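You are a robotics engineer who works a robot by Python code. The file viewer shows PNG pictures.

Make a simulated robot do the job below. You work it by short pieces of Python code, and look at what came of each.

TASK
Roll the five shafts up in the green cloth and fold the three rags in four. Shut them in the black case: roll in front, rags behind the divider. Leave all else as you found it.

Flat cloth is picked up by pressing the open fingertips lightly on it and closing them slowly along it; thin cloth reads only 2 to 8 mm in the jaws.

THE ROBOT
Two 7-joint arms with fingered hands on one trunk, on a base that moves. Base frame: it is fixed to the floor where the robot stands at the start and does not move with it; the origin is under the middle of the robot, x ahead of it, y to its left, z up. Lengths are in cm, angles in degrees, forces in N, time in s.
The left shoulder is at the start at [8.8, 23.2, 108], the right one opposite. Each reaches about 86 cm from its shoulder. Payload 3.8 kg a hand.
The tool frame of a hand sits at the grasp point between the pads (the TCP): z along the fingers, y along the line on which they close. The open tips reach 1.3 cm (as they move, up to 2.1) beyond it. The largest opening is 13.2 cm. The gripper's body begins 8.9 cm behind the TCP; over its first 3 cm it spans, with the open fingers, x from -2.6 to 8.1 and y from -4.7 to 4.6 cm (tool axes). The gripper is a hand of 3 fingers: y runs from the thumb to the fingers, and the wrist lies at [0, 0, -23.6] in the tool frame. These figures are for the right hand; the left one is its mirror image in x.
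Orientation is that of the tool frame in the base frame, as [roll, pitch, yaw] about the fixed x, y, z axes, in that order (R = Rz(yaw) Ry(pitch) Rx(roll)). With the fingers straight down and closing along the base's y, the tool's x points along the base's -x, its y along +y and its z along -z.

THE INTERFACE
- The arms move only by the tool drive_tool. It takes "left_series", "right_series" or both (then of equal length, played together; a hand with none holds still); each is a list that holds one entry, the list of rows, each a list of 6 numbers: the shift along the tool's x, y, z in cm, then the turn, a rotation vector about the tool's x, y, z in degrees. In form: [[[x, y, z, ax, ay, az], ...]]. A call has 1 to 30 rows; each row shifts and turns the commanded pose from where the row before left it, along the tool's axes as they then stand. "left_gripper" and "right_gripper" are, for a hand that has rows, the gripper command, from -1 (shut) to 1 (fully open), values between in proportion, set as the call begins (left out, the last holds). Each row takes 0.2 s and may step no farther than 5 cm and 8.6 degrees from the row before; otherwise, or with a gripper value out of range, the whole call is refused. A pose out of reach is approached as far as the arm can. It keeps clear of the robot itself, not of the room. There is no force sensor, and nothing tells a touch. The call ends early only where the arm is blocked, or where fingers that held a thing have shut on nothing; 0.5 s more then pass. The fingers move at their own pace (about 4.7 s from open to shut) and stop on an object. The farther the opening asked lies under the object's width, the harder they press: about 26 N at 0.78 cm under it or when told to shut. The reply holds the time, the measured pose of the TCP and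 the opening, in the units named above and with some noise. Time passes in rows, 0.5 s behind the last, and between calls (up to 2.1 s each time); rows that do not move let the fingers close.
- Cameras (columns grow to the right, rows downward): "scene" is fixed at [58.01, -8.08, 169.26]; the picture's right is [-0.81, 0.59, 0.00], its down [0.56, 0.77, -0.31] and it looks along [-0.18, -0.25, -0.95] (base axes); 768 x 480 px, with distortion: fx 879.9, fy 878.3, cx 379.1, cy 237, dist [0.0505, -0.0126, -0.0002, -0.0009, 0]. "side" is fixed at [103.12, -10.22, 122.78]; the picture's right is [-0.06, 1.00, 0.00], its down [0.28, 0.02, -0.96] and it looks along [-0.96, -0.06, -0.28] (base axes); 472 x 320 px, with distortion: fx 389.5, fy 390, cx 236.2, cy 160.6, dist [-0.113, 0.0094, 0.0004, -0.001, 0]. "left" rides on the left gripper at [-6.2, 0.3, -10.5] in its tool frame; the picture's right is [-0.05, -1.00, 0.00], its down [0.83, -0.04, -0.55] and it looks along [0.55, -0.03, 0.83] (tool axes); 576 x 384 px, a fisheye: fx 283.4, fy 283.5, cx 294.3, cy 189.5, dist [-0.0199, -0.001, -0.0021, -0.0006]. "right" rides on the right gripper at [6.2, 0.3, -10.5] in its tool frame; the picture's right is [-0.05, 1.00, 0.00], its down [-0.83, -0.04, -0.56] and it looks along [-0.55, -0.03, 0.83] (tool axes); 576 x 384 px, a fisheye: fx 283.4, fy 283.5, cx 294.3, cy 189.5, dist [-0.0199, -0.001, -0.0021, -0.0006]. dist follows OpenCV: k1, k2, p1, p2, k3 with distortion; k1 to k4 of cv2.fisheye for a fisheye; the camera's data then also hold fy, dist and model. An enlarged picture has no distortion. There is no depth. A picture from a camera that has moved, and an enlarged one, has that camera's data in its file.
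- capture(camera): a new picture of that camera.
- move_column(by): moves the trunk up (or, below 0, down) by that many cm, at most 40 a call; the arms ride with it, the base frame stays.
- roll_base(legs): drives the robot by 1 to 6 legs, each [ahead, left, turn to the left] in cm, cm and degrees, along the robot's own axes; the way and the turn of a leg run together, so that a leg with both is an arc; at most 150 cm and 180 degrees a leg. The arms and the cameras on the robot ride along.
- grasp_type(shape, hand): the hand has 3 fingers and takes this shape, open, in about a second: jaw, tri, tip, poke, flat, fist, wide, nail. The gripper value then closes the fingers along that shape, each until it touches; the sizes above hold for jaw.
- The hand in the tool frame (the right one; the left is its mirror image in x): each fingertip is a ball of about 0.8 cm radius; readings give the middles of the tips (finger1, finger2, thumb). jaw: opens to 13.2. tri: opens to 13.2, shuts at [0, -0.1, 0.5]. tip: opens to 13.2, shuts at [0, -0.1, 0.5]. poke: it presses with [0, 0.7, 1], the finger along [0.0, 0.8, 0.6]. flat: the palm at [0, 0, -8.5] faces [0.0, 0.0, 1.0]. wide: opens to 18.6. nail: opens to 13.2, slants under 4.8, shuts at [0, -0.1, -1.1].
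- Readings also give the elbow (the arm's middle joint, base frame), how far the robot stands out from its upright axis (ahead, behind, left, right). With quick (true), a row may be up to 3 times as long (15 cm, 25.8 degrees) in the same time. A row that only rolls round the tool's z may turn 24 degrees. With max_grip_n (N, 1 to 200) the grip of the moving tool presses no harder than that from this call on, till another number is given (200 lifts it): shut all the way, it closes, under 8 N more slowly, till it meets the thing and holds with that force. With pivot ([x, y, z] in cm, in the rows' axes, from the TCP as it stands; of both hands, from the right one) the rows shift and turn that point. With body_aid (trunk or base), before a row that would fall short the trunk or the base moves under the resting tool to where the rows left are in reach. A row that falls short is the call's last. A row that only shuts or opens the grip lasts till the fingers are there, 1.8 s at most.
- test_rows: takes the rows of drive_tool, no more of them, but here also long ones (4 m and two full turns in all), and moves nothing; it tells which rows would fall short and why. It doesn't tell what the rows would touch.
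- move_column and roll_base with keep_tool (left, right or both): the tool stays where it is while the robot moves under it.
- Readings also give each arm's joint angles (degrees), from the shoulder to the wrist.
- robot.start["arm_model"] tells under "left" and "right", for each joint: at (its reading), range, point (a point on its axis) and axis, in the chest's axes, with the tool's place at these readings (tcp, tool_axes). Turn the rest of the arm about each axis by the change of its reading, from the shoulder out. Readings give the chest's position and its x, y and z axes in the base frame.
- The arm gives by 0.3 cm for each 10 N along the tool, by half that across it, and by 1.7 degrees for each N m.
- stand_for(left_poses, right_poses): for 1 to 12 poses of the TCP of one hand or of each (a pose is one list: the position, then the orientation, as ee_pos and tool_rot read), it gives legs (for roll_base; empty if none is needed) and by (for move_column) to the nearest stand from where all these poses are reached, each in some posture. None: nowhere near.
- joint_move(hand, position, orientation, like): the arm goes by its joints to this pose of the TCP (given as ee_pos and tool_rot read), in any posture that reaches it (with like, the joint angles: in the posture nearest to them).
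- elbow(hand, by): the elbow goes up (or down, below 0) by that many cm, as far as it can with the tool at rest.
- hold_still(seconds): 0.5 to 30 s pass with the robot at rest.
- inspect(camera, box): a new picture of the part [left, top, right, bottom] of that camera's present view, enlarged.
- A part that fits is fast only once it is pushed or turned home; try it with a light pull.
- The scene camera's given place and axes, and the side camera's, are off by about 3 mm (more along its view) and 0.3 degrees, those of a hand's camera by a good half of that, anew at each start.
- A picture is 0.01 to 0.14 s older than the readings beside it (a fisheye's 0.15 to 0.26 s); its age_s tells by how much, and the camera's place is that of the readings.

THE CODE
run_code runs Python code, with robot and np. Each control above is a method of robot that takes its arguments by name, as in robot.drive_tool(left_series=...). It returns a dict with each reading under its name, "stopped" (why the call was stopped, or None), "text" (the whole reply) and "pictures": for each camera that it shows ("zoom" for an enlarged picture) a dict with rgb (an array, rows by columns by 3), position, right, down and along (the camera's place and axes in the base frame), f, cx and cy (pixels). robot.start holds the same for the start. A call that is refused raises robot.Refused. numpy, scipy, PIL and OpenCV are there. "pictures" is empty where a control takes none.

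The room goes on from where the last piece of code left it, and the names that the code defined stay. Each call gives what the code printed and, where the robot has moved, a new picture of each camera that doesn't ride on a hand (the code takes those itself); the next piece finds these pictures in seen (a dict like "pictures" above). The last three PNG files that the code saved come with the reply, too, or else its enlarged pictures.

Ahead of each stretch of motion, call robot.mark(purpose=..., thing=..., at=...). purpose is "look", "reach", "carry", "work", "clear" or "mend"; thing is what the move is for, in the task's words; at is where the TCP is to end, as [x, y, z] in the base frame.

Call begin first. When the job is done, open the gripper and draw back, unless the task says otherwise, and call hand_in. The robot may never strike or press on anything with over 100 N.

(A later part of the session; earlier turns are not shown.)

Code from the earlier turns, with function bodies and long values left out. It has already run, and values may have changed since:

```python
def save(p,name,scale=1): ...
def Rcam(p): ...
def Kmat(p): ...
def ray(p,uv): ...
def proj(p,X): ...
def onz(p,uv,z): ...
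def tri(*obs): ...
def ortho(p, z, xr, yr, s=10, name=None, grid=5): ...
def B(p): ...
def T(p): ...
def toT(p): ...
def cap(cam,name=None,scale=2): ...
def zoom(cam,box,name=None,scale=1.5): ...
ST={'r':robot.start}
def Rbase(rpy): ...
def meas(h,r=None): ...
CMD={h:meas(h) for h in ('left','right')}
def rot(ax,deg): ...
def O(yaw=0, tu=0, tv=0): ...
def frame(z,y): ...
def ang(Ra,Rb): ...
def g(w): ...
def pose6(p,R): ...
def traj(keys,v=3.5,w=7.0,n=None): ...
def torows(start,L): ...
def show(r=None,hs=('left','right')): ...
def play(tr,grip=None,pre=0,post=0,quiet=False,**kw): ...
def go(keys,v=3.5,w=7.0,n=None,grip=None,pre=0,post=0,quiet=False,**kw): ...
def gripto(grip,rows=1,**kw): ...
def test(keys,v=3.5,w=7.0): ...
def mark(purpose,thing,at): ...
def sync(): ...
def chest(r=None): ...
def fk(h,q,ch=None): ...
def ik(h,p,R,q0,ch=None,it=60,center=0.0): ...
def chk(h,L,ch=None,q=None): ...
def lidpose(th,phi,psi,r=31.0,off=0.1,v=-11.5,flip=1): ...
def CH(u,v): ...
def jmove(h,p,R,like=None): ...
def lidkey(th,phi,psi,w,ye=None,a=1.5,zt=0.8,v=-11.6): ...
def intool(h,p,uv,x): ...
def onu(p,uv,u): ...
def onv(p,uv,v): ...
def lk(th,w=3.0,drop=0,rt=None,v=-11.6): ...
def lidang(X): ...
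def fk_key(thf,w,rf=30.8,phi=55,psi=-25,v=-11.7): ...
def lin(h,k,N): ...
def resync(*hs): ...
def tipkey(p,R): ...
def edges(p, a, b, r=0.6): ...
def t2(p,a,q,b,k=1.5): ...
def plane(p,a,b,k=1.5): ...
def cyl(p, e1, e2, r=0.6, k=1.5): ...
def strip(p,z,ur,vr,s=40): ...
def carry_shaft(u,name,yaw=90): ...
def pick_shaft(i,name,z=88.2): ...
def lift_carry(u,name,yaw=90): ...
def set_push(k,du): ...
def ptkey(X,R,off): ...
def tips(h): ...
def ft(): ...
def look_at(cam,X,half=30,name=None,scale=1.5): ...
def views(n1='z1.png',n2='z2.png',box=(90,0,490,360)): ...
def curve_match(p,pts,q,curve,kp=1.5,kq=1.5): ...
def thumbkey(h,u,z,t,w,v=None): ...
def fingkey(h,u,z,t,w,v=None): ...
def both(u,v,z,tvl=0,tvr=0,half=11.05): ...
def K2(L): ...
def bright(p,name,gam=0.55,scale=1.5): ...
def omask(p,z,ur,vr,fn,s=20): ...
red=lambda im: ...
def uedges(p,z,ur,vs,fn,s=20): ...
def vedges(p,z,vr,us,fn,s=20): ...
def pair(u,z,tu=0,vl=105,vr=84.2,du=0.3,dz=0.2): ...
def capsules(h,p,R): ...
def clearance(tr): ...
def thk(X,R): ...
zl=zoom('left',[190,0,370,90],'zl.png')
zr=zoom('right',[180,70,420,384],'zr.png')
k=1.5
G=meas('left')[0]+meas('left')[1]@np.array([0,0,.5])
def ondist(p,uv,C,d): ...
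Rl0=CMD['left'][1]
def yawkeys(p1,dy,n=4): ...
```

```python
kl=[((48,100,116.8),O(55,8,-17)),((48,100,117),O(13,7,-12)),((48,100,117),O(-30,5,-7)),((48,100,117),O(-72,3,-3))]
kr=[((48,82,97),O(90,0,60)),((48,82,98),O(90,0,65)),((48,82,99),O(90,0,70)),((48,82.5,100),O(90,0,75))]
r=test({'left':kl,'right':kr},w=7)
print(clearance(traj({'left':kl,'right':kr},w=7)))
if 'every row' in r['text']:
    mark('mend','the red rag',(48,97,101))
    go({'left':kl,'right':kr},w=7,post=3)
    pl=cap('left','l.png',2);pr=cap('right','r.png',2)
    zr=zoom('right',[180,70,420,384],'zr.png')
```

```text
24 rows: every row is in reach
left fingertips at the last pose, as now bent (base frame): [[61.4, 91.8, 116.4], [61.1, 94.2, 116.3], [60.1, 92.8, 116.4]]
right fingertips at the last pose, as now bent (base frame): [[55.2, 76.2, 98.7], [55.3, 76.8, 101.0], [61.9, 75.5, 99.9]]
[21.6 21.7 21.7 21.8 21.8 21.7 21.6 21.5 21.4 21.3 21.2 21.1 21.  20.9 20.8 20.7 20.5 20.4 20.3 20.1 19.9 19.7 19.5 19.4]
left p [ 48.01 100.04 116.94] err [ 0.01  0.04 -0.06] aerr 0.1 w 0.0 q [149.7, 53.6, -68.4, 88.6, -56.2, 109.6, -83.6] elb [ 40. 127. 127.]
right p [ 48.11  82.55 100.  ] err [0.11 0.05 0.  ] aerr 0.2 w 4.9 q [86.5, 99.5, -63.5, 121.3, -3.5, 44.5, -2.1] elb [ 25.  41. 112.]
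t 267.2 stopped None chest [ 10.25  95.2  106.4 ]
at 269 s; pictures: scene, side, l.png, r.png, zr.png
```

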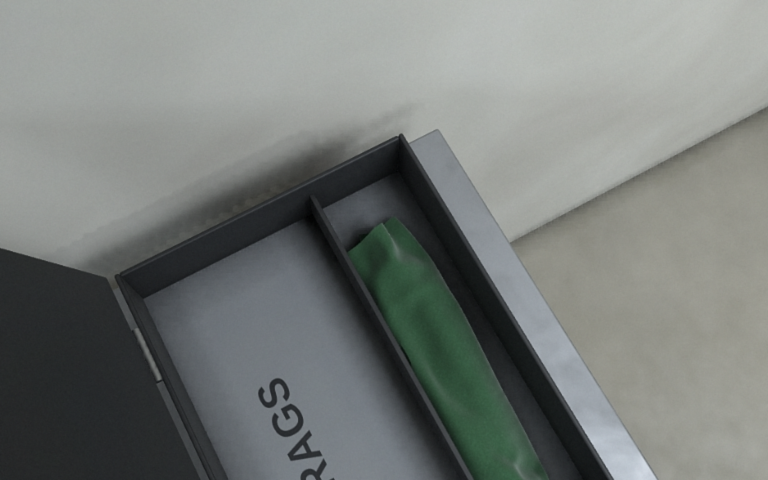

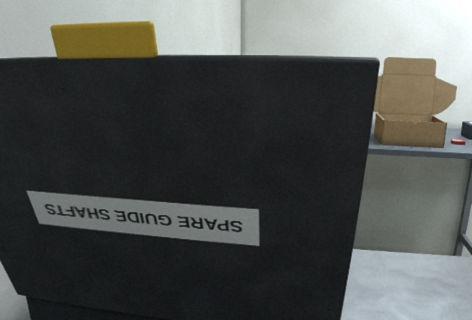

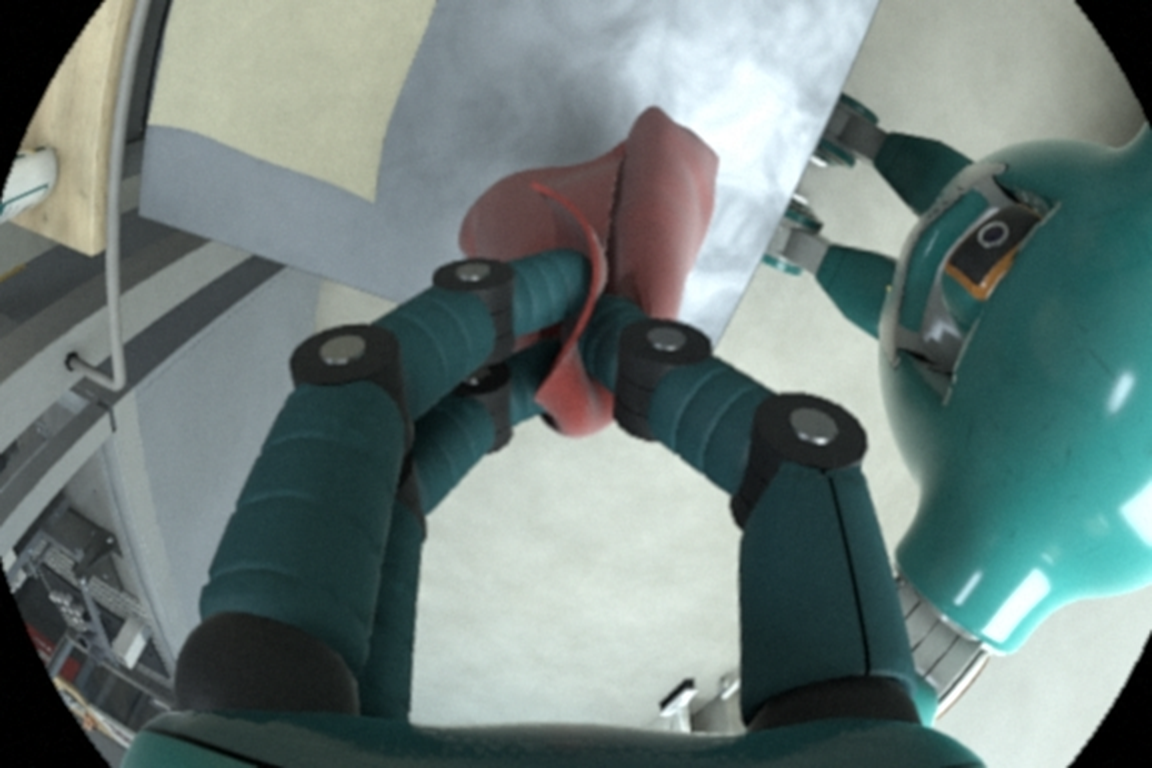

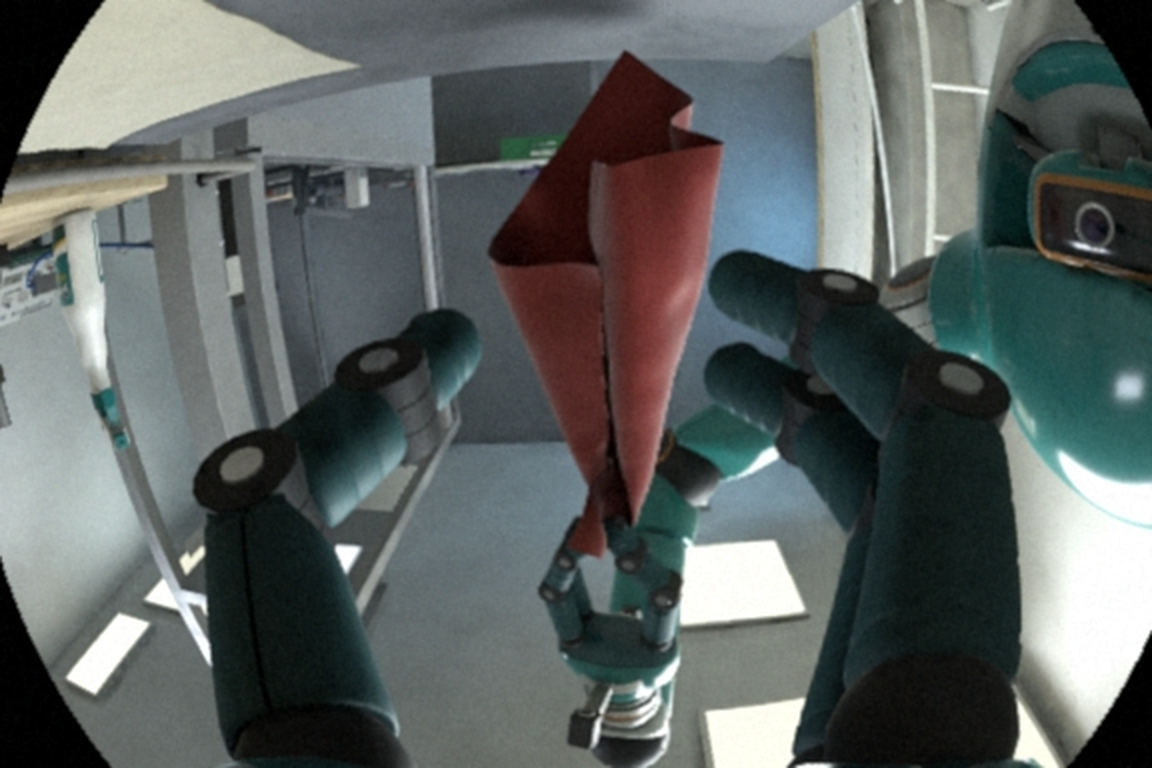

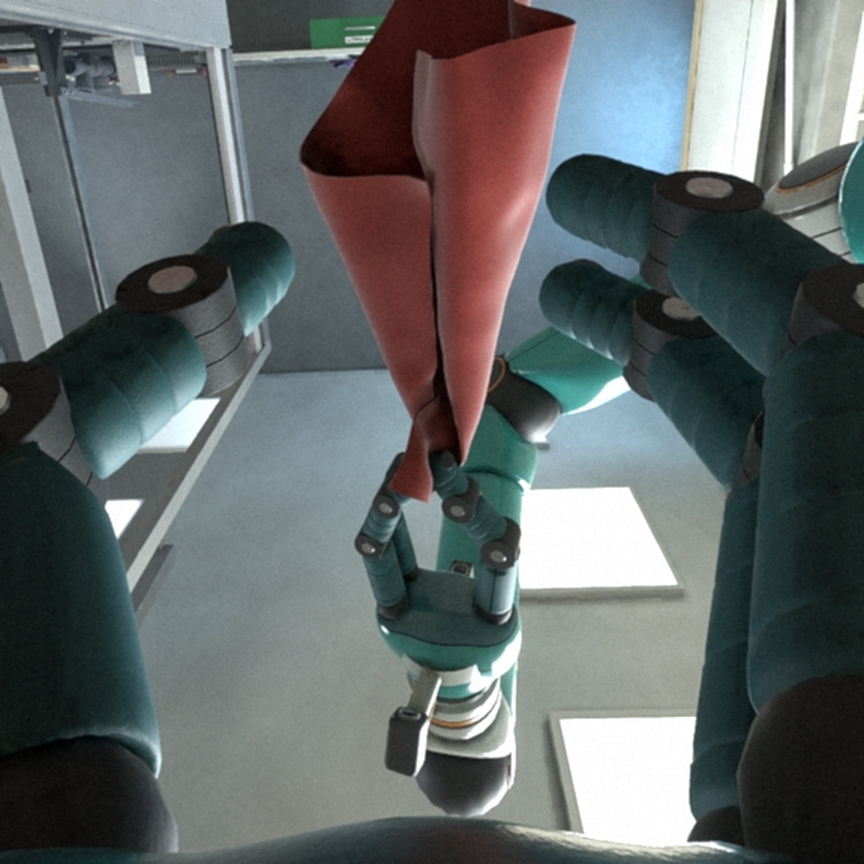

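```python
zr=zoom('right',[235,15,375,185],'zr.png')
zl=zoom('left',[220,35,370,165],'zl.png')
z3=zoom('right',[265,190,345,290],'z3.png')
```

```text
at 269 s; pictures: zr.png, zl.png, z3.png
```

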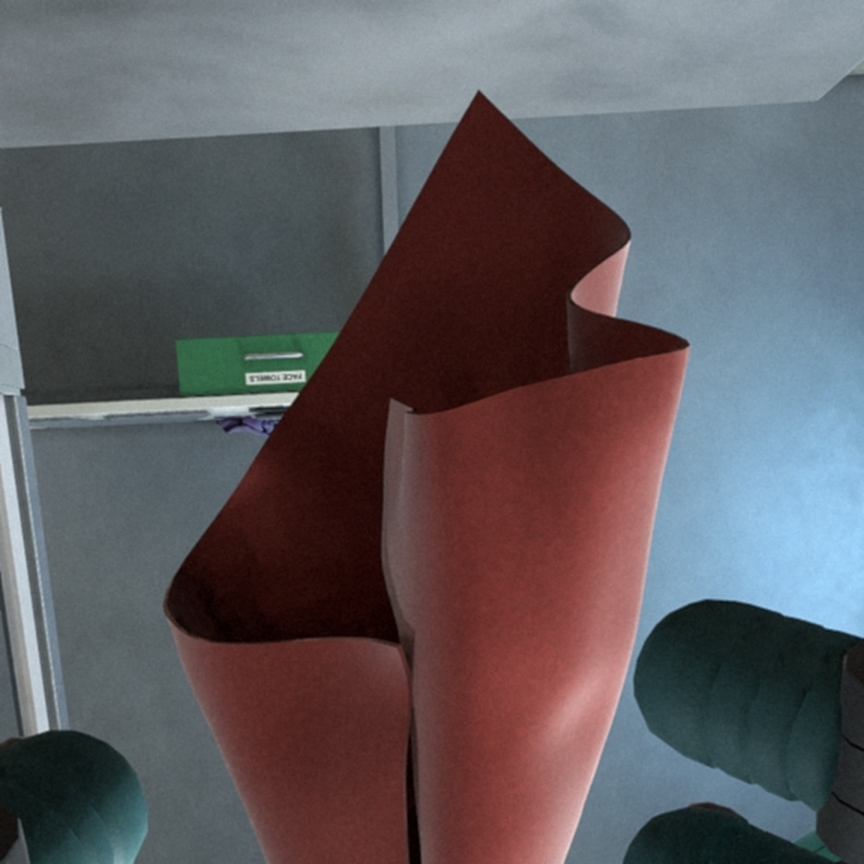

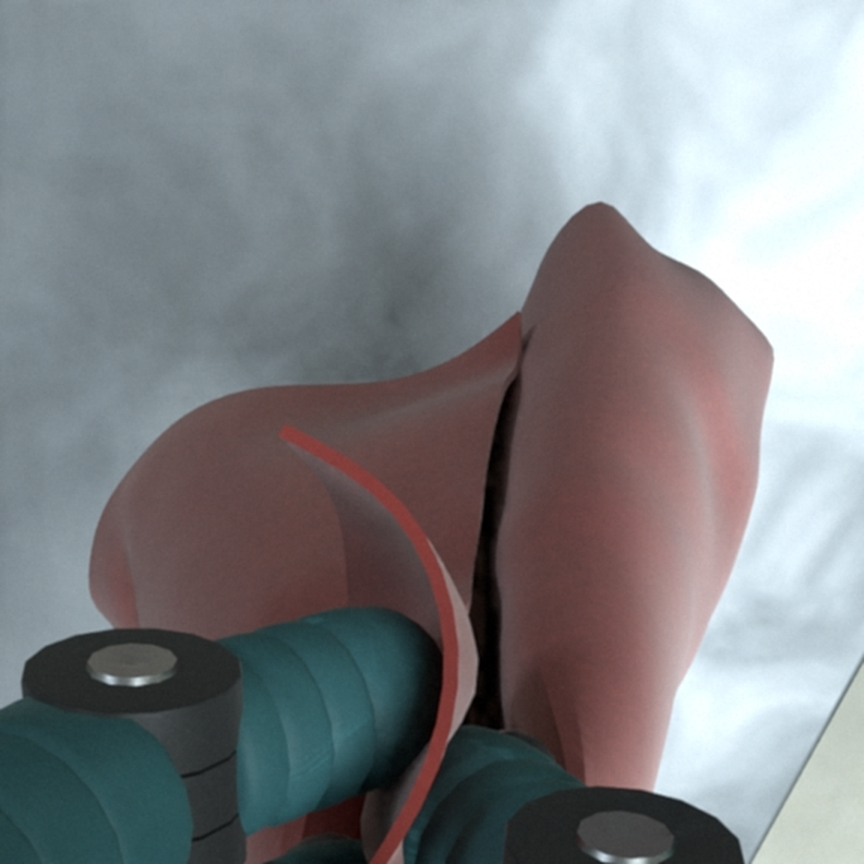

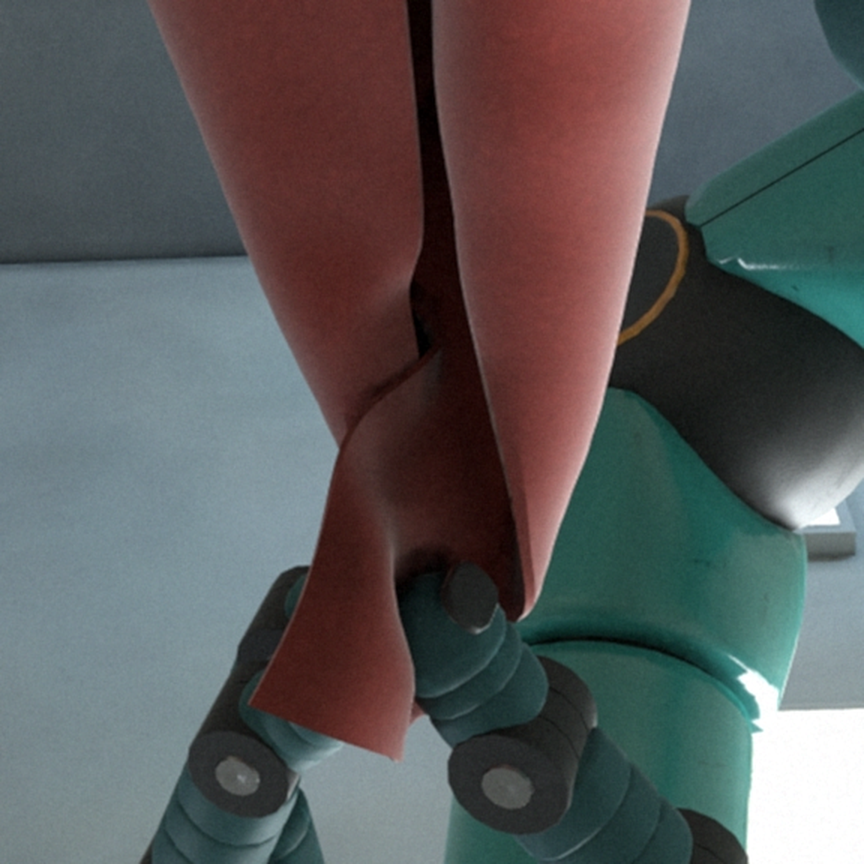

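```python
print('flute tip by corner',t2(zl,(600,203),zr,(425,413)))
print('near fold',t2(zl,(773,355),zr,(688,347)))
print('flap corner',t2(zl,(520,313),zr,(403,650)))
print('flap fold',t2(zl,(90,580),zr,(165,607)))
G=meas('left')[0]+meas('left')[1]@np.array([0,0,.5]);print(G)
for v in (96,98,100,102,104,106):
    print(v,'corner',onv(zr,(392/k,400/k),v).round(1),'bottom',onv(zr,(479/k,92/k),v).round(1),'S1',onv(zr,(570/k,297/k),v).round(1),'S2',onv(zr,(630/k,238/k),v).round(1))
```

```text
flute tip by corner (array([46.97, 95.16, 95.7 ]), [0.11, 0.11])
near fold (array([41.95, 96.46, 94.66]), [0.12, 0.12])
flap corner (array([ 47.78,  97.21, 100.41]), [0.1, 0.1])
flap fold (array([ 54.09, 104.83,  99.94]), [0.16, 0.16])
[ 48.04 100.02 116.44]
96 corner [47.7 96.  95.4] bottom [45.9 96.  90.3] S1 [44.2 96.  93.7] S2 [43.1 96.  92.8]
98 corner [47.7 98.  95.3] bottom [45.7 98.  89.7] S1 [43.9 98.  93.5] S2 [42.7 98.  92.5]
100 corner [ 47.7 100.   95.2] bottom [ 45.6 100.   89.2] S1 [ 43.6 100.   93.2] S2 [ 42.3 100.   92.1]
102 corner [ 47.7 102.   95. ] bottom [ 45.4 102.   88.7] S1 [ 43.4 102.   93. ] S2 [ 42.  102.   91.8]
104 corner [ 47.7 104.   94.9] bottom [ 45.3 104.   88.2] S1 [ 43.1 104.   92.8] S2 [ 41.6 104.   91.5]
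106 corner [ 47.7 106.   94.8] bottom [ 45.1 106.   87.7] S1 [ 42.8 106.   92.5] S2 [ 41.2 106.   91.2]
at 269 s; pictures: none, as the robot has not moved
```

```python
kl=[((48,100,117),O(-110,3,-3)),((48,100,117),O(-147,3,-3))]
kr=[((46,85.5,98.8),O(90,0,80)),((43.8,89,97.7),O(90,0,85))]
r=test({'left':kl,'right':kr},w=6)
print(clearance(traj({'left':kl,'right':kr},w=6)))
if 'every row' in r['text']:
    go({'left':kl,'right':kr},w=6,post=3)
    pl=cap('left','l.png',2);pr=cap('right','r.png',2)
```

```text
13 rows: every row is in reach
left fingertips at the last pose, as now bent (base frame): [[59.8, 91.9, 116.4], [62.1, 92.9, 116.4], [60.4, 93.4, 116.4]]
right fingertips at the last pose, as now bent (base frame): [[51.9, 83.4, 96.5], [52.0, 83.6, 98.8], [58.6, 82.5, 97.7]]
[19.3 19.1 18.9 18.8 18.6 18.4 18.3 18.1 18.  17.8 17.7 17.7 17.6]
left p [ 48.03 100.06 116.9 ] err [ 0.03  0.06 -0.1 ] aerr 0.2 w 0.0 q [146.2, 52.2, -63.1, 88.6, -58.7, 112.5, -156.8] elb [ 41. 127. 126.]
right p [43.92 89.05 97.71] err [0.12 0.05 0.01] aerr 0.1 w 4.9 q [77.4, 92.0, -62.7, 131.8, 9.4, 30.1, -21.7] elb [ 28.  42. 108.]
t 272.3 stopped None chest [ 10.25  95.18 106.51]
at 273 s; pictures: scene, side, l.png, r.png
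```

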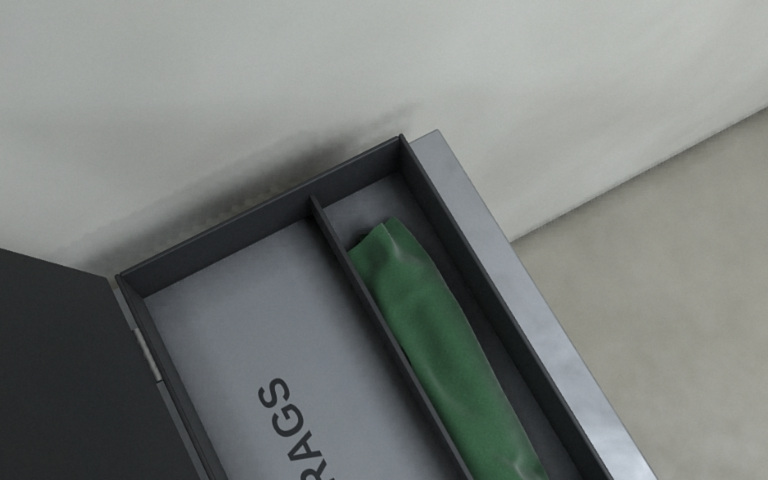

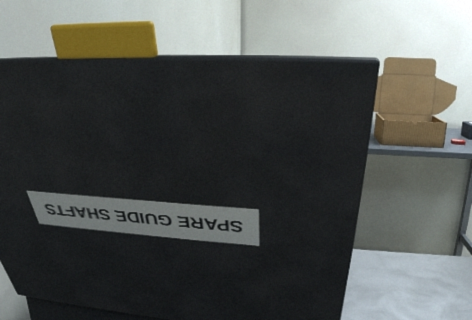

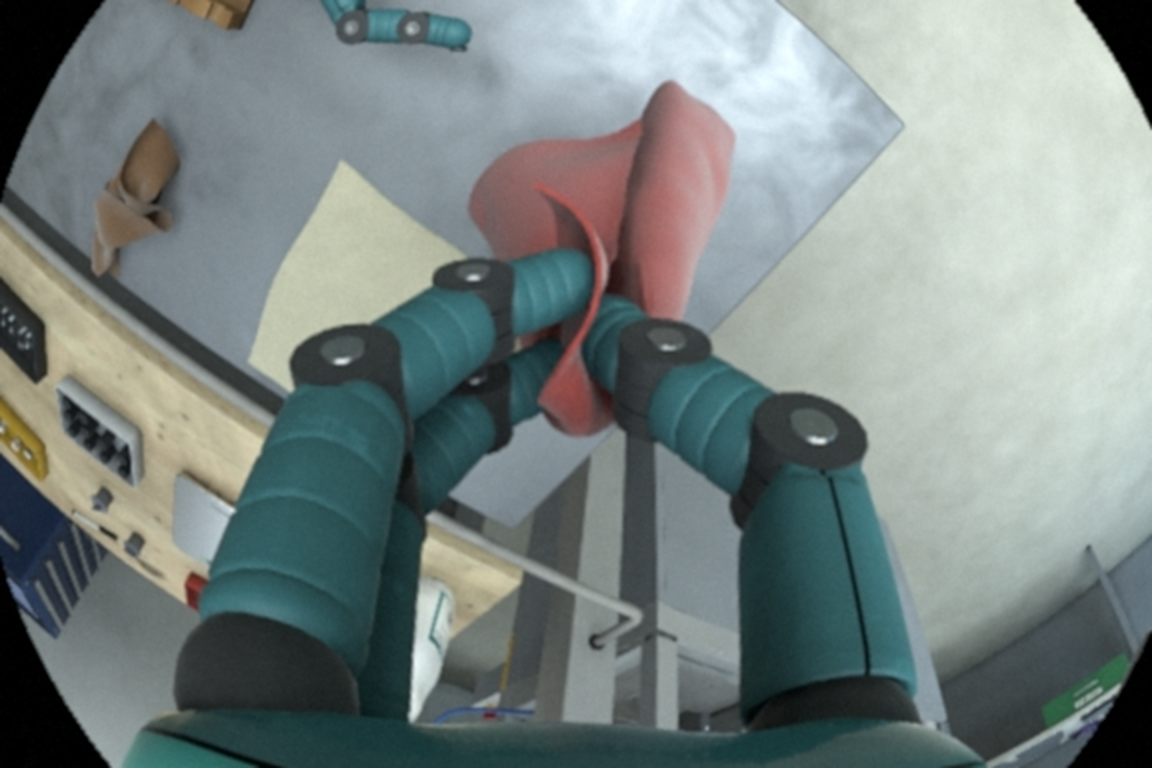

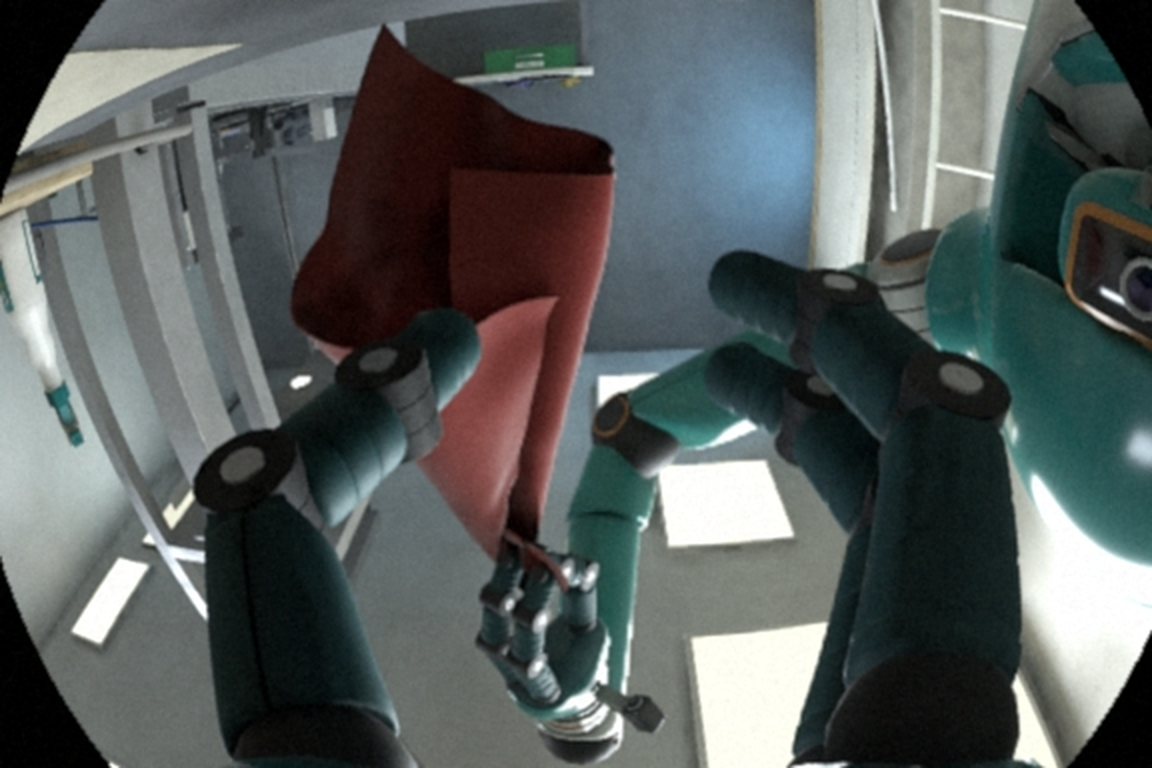

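```python
def rotpic(p,C,deg):
    Rz=rot('z',deg);q=dict(p)
    q['position']=C+Rz@(np.array(p['position'])-C)
    for a in ('right','down','along'): q[a]=Rz@np.array(p[a])
    return q
zr_old=rotpic(zr,G,-75)
zr2=zoom('right',[135,5,325,195],'zr.png');zl2=zoom('left',[225,25,385,165],'zl.png')
print('corner',tri((zr_old,(392/k,400/k)),(pr,(452/2,170/2))))
print('flute tip',tri((zr_old,(425/k,413/k)),(pr,(608/2,175/2))),t2(pl,(670,83),pr,(610,175),2))
print('bottom',tri((zr_old,(479/k,92/k)),(pr,(385/2,25/2))))
print('flap corner',t2(pl,(641,120),pr,(558,297),2))
print('flap fold',t2(pl,(470,205),pr,(292,305),2))
```

```text
corner (array([ 49.31, 100.74,  95.08]), [0.0, 0.0])
flute tip (array([43.08, 99.69, 95.67]), [0.03, 0.03]) (array([ 43.05, 100.04,  95.69]), [0.05, 0.05])
bottom (array([ 52.8 , 104.29,  87.81]), [0.07, 0.07])
flap corner (array([ 45.28,  99.62, 100.5 ]), [0.02, 0.02])
flap fold (array([54.55, 95.18, 98.38]), [0.02, 0.02])
at 273 s; pictures: zr.png, zl.png
```

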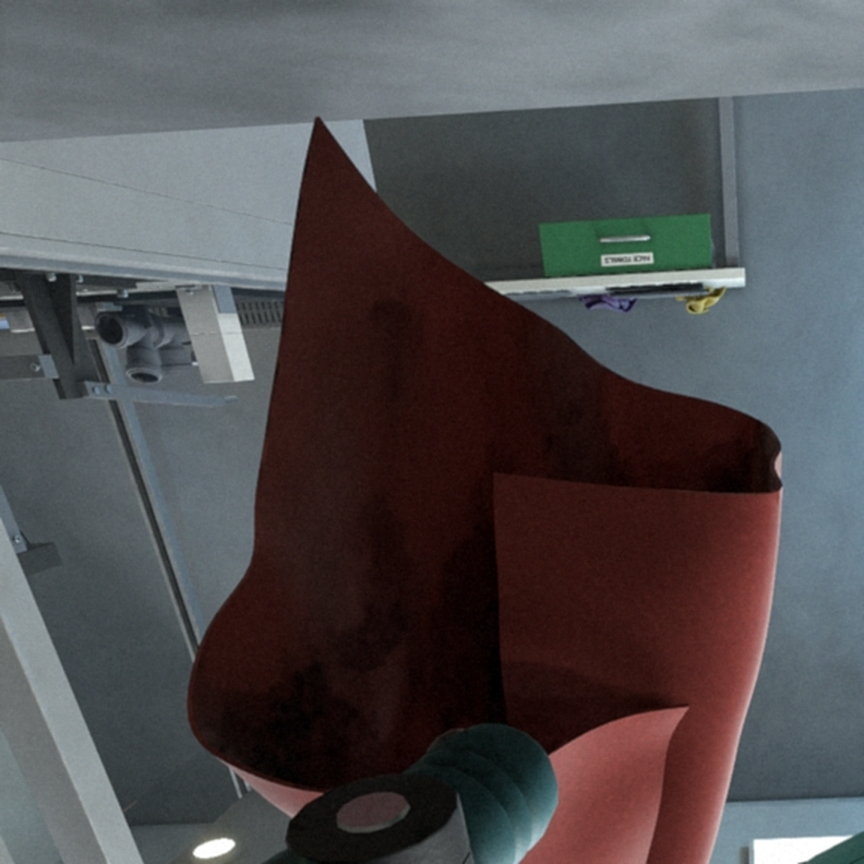

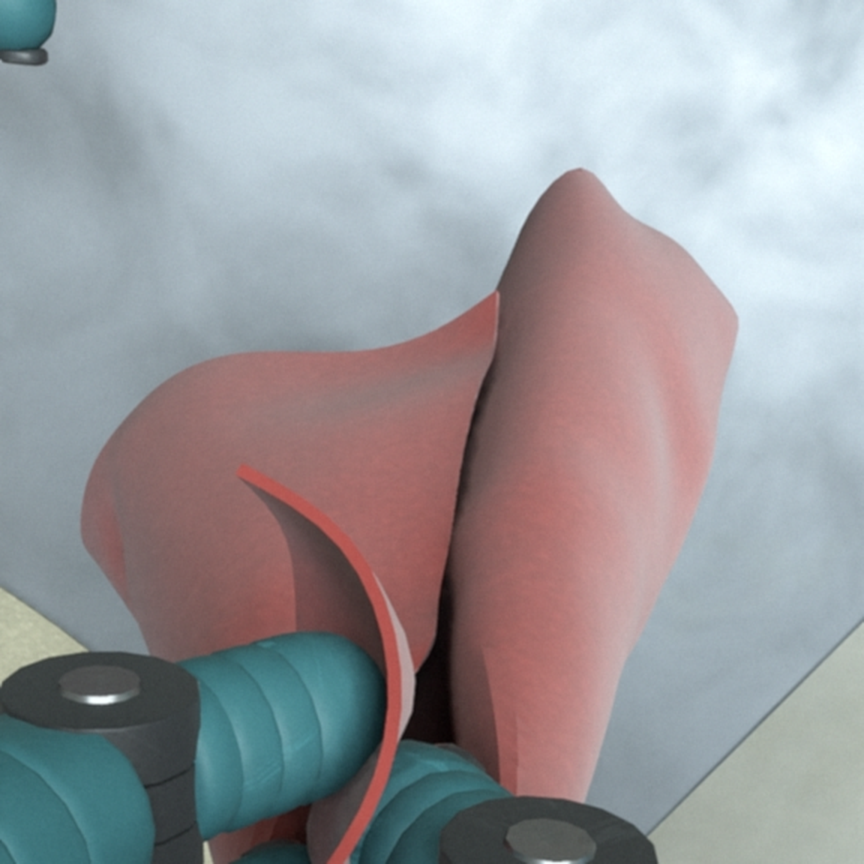

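```python
def axes(z,c):
    z=np.array(z,float);z/=np.linalg.norm(z);c=np.array(c,float);c-=z*(c@z);c/=np.linalg.norm(c)
    y=-c;return np.c_[np.cross(y,z),y,z]
psi,rho=np.radians(52),np.radians(25)
Rg=axes((-np.sin(psi),np.cos(psi),-0.09),(np.cos(psi)*np.cos(rho),np.sin(psi)*np.cos(rho),-np.sin(rho)))
cg=-Rg[:,1];zg=Rg[:,2]
P=np.array([47.7,100.48,96.9])
C0=P+0.9*cg            # middle between the open tips when the fingers just touch the lip
kT0=(C0-0.5*zg,Rg);kT1=(kT0[0]-2.6*zg,Rg);kT2=(kT1[0]+[0,-6,0],Rg)
print(kT2[0],kT1[0],kT0[0],'camera',kT2[0]+Rg@np.array([6.2,.3,-10.5]),'wrist',kT2[0]-23.6*zg)
r=test({'right':[kT2,kT1,kT0]})
print(clearance({'left':[CMD['left']]*3,'right':[kT2,kT1,kT0]}))
if 'every row' in r['text']:
    go({'right':[kT2]},w=7,grip={'right':2.6})
    pl=cap('left','l.png',2);pr=cap('right');bright(pr,'r.png',.7,2)
```

```text
[50.66 93.2  96.8 ] [50.66 99.2  96.8 ] [ 48.62 100.8   96.57] camera [57.52 84.19 92.27] wrist [69.18 78.73 98.92]
12 rows: every row is in reach
right fingertips at the last pose, as now bent (base frame): [[58.6, 91.5, 96.8], [59.2, 92.4, 99.0], [63.5, 96.0, 95.1]]
[16.5 15.1 14.6]
right p [50.77 93.25 96.82] err [0.11 0.05 0.02] aerr 0.1 w 2.63 q [104.9, 45.6, -78.5, 64.5, -7.4, 99.5, 14.3] elb [ 45.  62. 104.]
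t 274.8 stopped None chest [ 10.25  95.18 106.51]
at 275 s; pictures: scene, side, l.png, r.png
```

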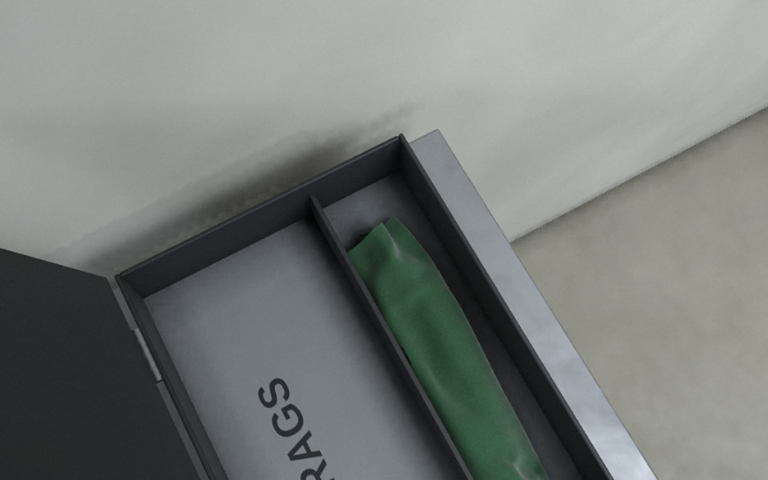

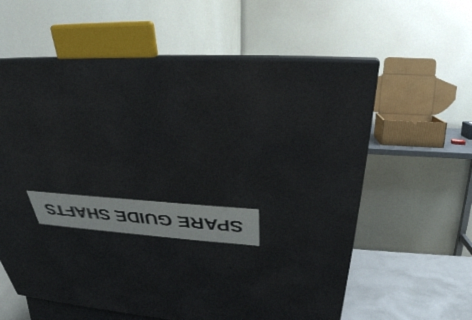

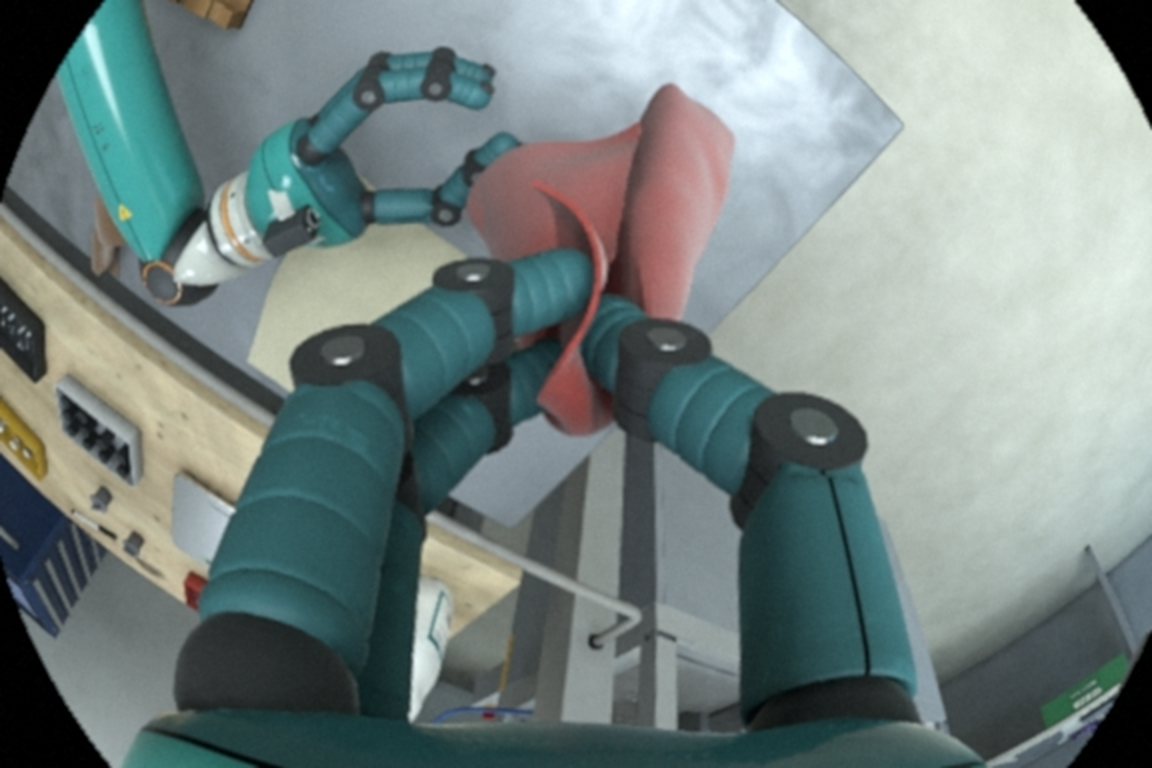

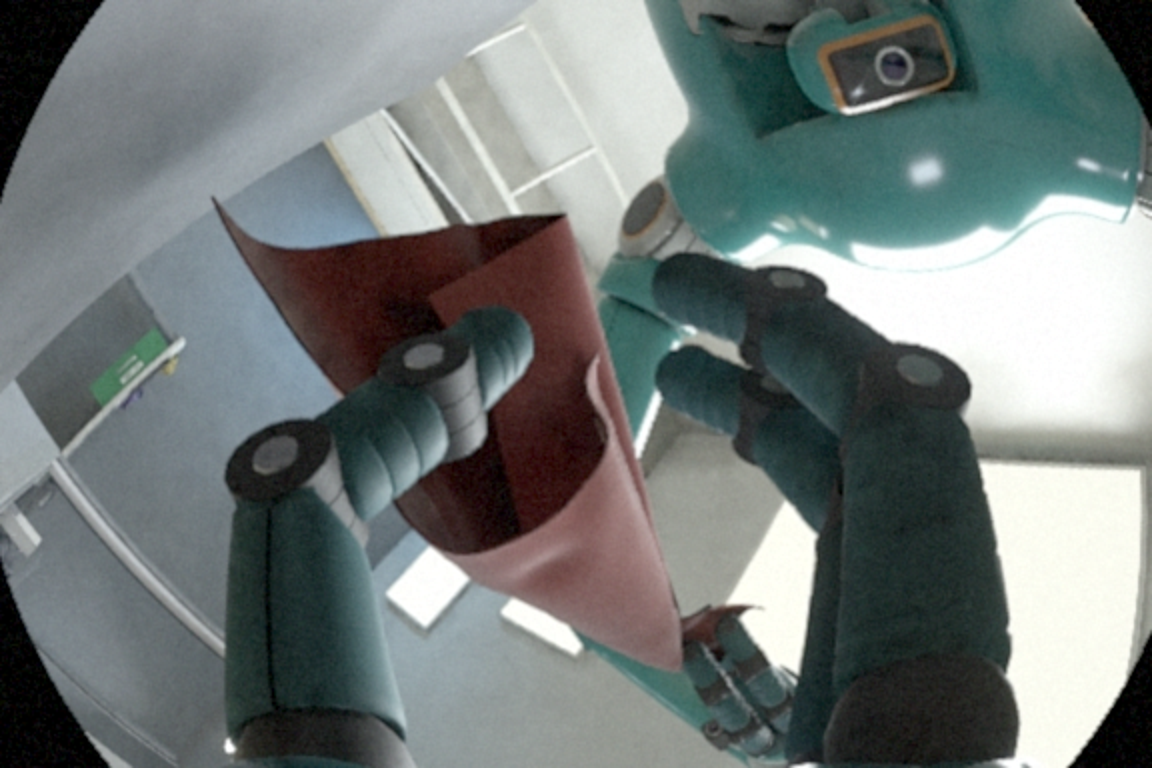

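```python
print('corner now',tri((zr2,(494/k,473/k)),(pr,(429/2,295/2))))
go({'right':[kT1]},v=1.2,post=1)
pl=cap('left','l.png',2);pr=cap('right');bright(pr,'r.png',.6,2)
```

```text
corner now (array([ 49.41, 101.06,  95.16]), [0.07, 0.07])
right p [50.77 99.34 96.83] err [0.11 0.13 0.03] aerr 0.1 w 2.63 q [108.0, 37.9, -80.1, 60.0, -6.1, 95.9, 14.9] elb [ 47.  66. 104.]
t 276.2 stopped None chest [ 10.31  95.19 106.34]
at 277 s; pictures: scene, side, l.png, r.png
```

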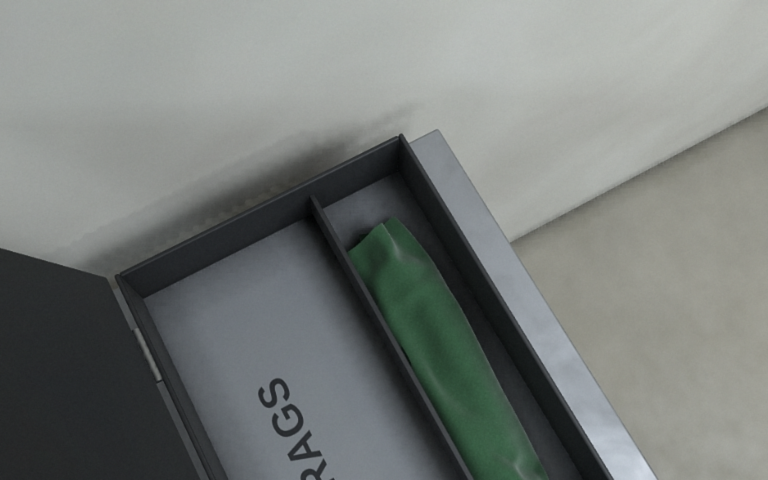

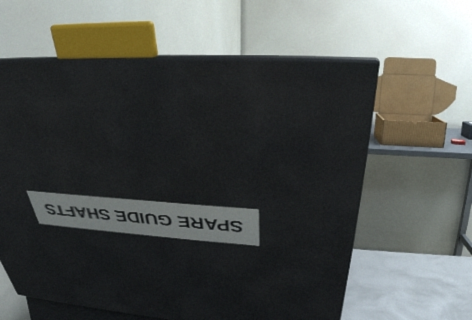

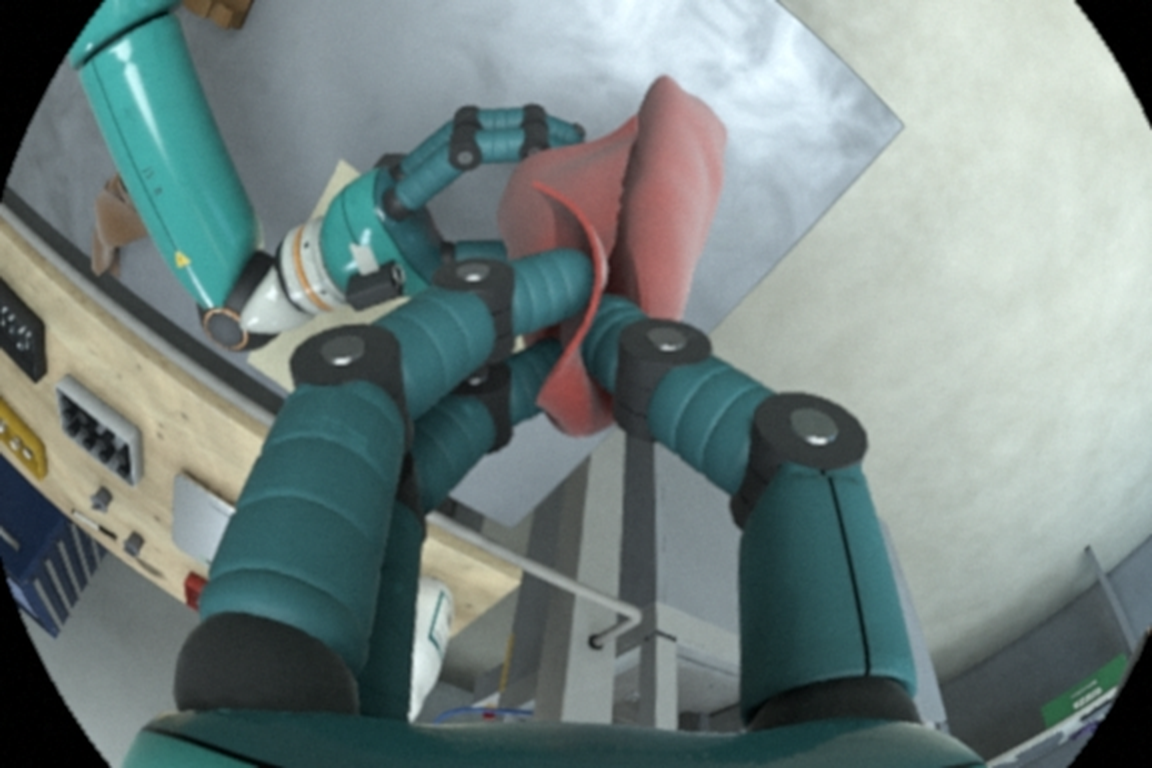

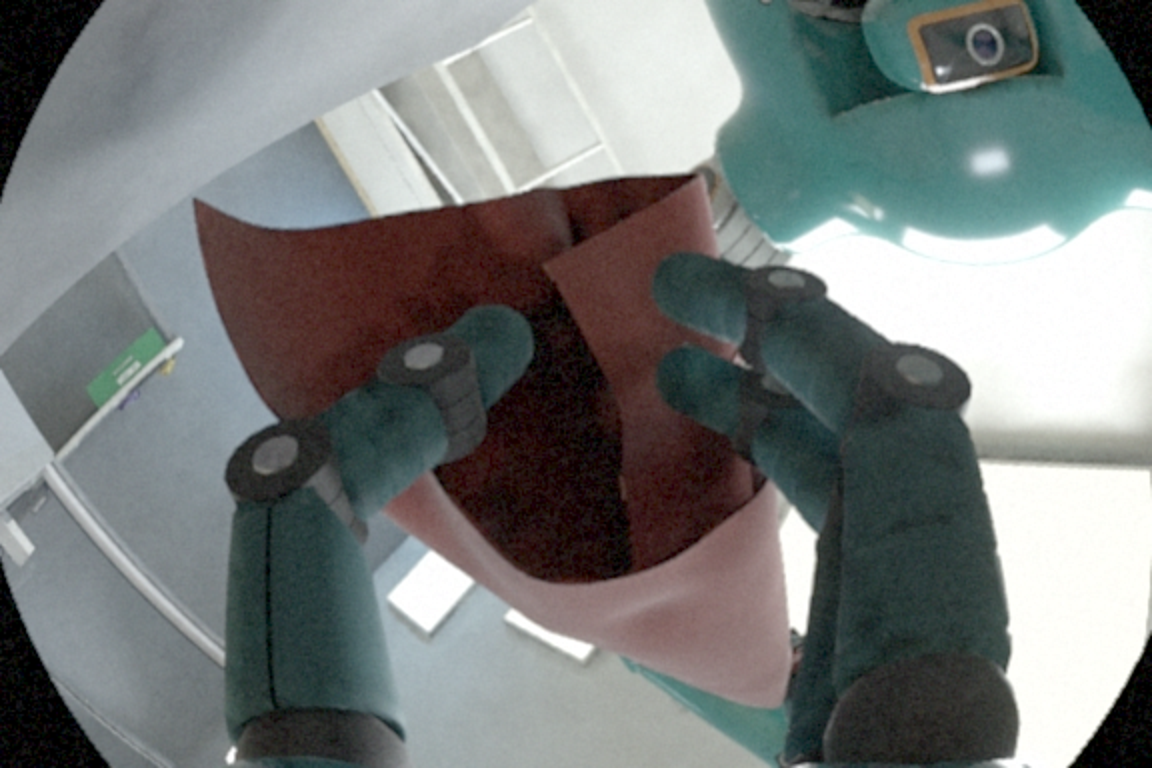

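```python
X=onz(pr,(543/2,266/2),95.15);print('corner',X, onv(pr,(543/2,266/2),101), onv(pr,(543/2,266/2),100.5))
print('flute tip',t2(pl,(664,76),pr,(702,177),2))
print('edge up',onv(pr,(608/2,380/2),100.8),onv(pr,(622/2,450/2),100.8))
print(tips('right'))
print('T0 tips',[ (kT0[0]+Rg@np.array(t)).round(2) for t in ST['r']['right_fingertips']])
```

```text
corner [ 49.89 100.35  95.15] [ 49.4  101.    95.33] [ 49.78 100.5   95.19]
flute tip (array([43.12, 99.72, 95.88]), [0.24, 0.24])
edge up [ 49.58 100.8   98.7 ] [ 50.34 100.8  100.47]
[[ 48.94  97.79  96.5 ]
 [ 49.36  98.66  98.74]
 [ 51.65 101.11  95.84]]
T0 tips [array([46.79, 99.25, 96.23]), array([ 47.21, 100.12,  98.48]), array([ 49.51, 102.57,  95.58])]
at 277 s; pictures: none, as the robot has not moved
```

```python
go({'right':[(kT0[0]+0.2*cg,Rg)]},v=0.9)
pr=cap('right');bright(pr,'r0.png',.6,2)
play({'right':lin('right',(kT0[0]-0.8*cg,Rg),6)},grip={'right':0},post=2,max_grip_n=6)
print(ST['r']['right_fingertips'])
pr=cap('right');bright(pr,'r.png',.6,2)
```

```text
right p [ 48.75 100.99  96.46] err [ 0.01  0.05 -0.02] aerr 0.1 w 2.63 q [107.4, 38.5, -79.9, 66.2, -6.5, 90.5, 15.3] elb [ 46.  66. 104.]
t 279.6 stopped None chest [ 10.3   95.19 106.34]
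right p [ 48.24 100.34  96.9 ] err [ 0.08  0.1  -0.  ] aerr 0.1 w 0.0 q [107.3, 40.4, -79.6, 69.0, -6.4, 89.5, 15.7] elb [ 46.  65. 104.]
t 282.0 stopped None chest [ 10.3   95.18 106.34]
[[1.19, 0.57, 0.61], [-1.12, 0.65, 0.64], [0.02, -0.72, 0.59]]
at 282 s; pictures: scene, side, r0.png, r.png
```

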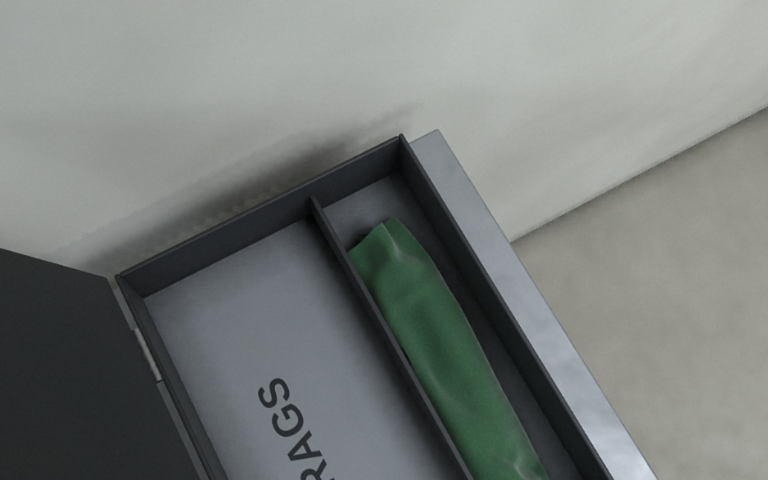

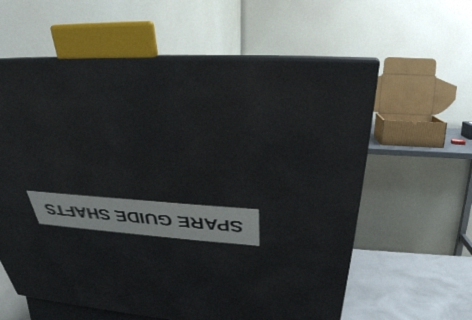

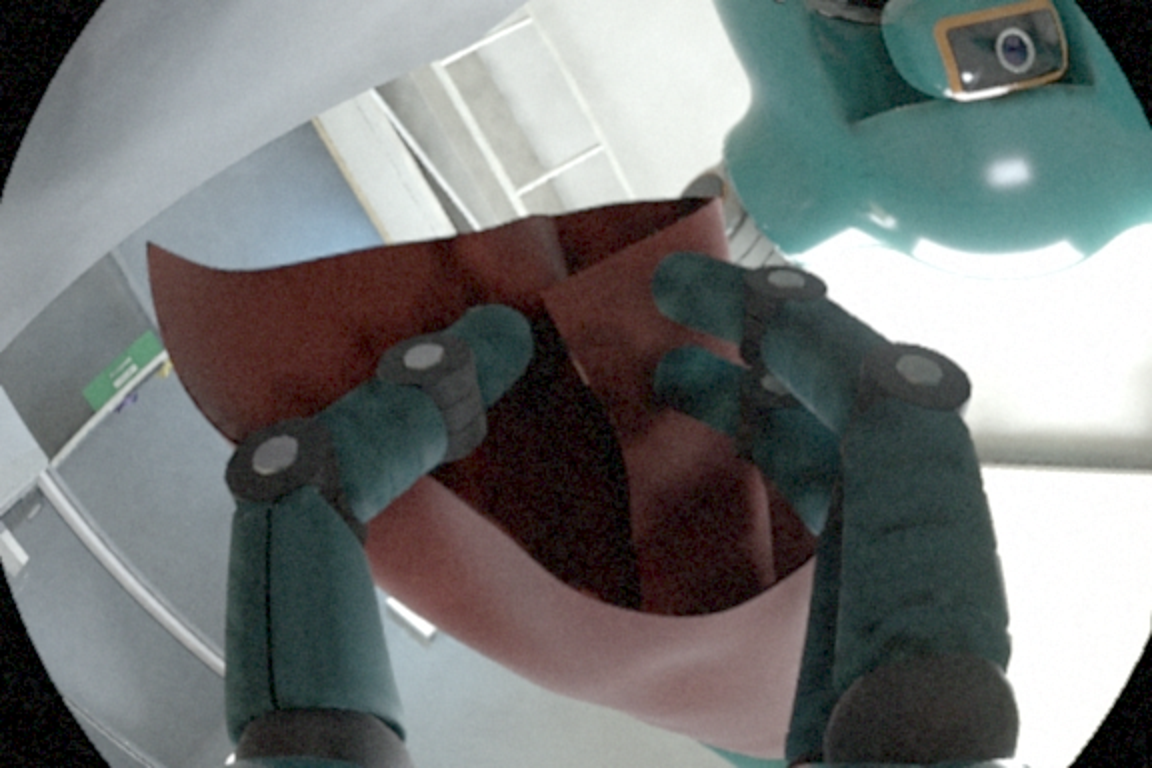

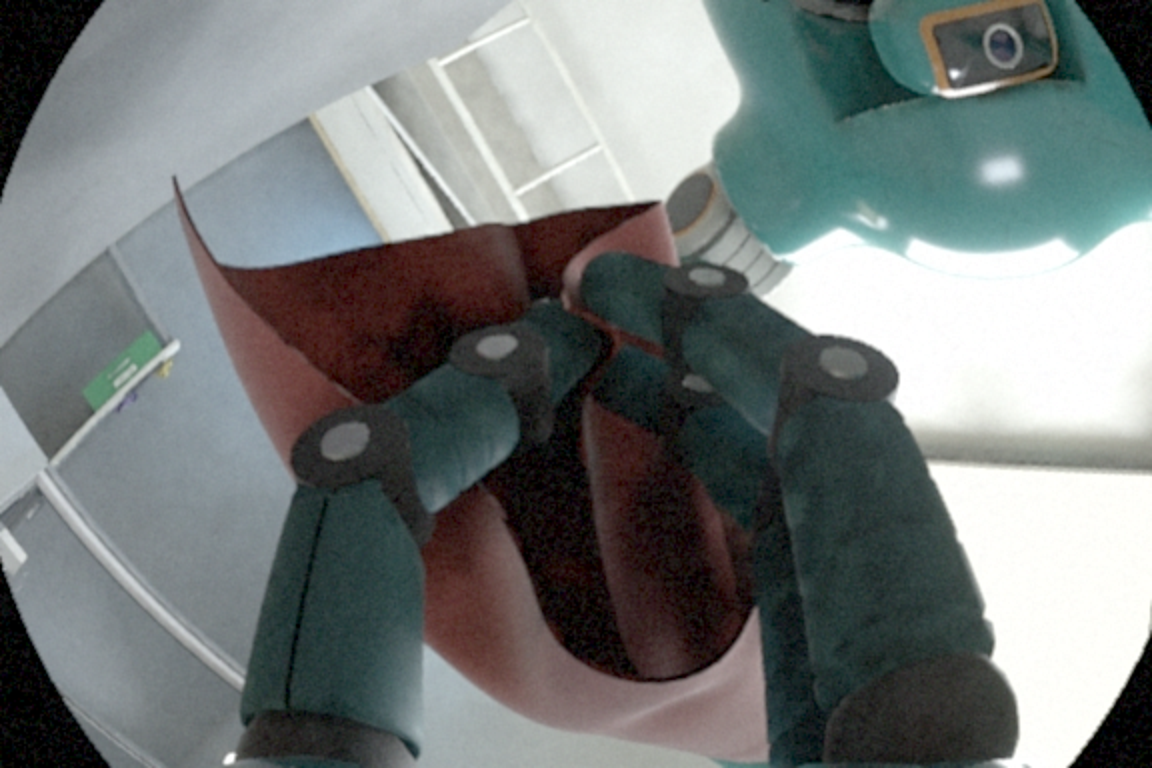

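```python
zr=zoom('right',[255,110,355,230]);bright(zr,'zr.png',.5)
pl=cap('left','l.png',2)
```

```text
at 284 s; pictures: zr.png, l.png
```

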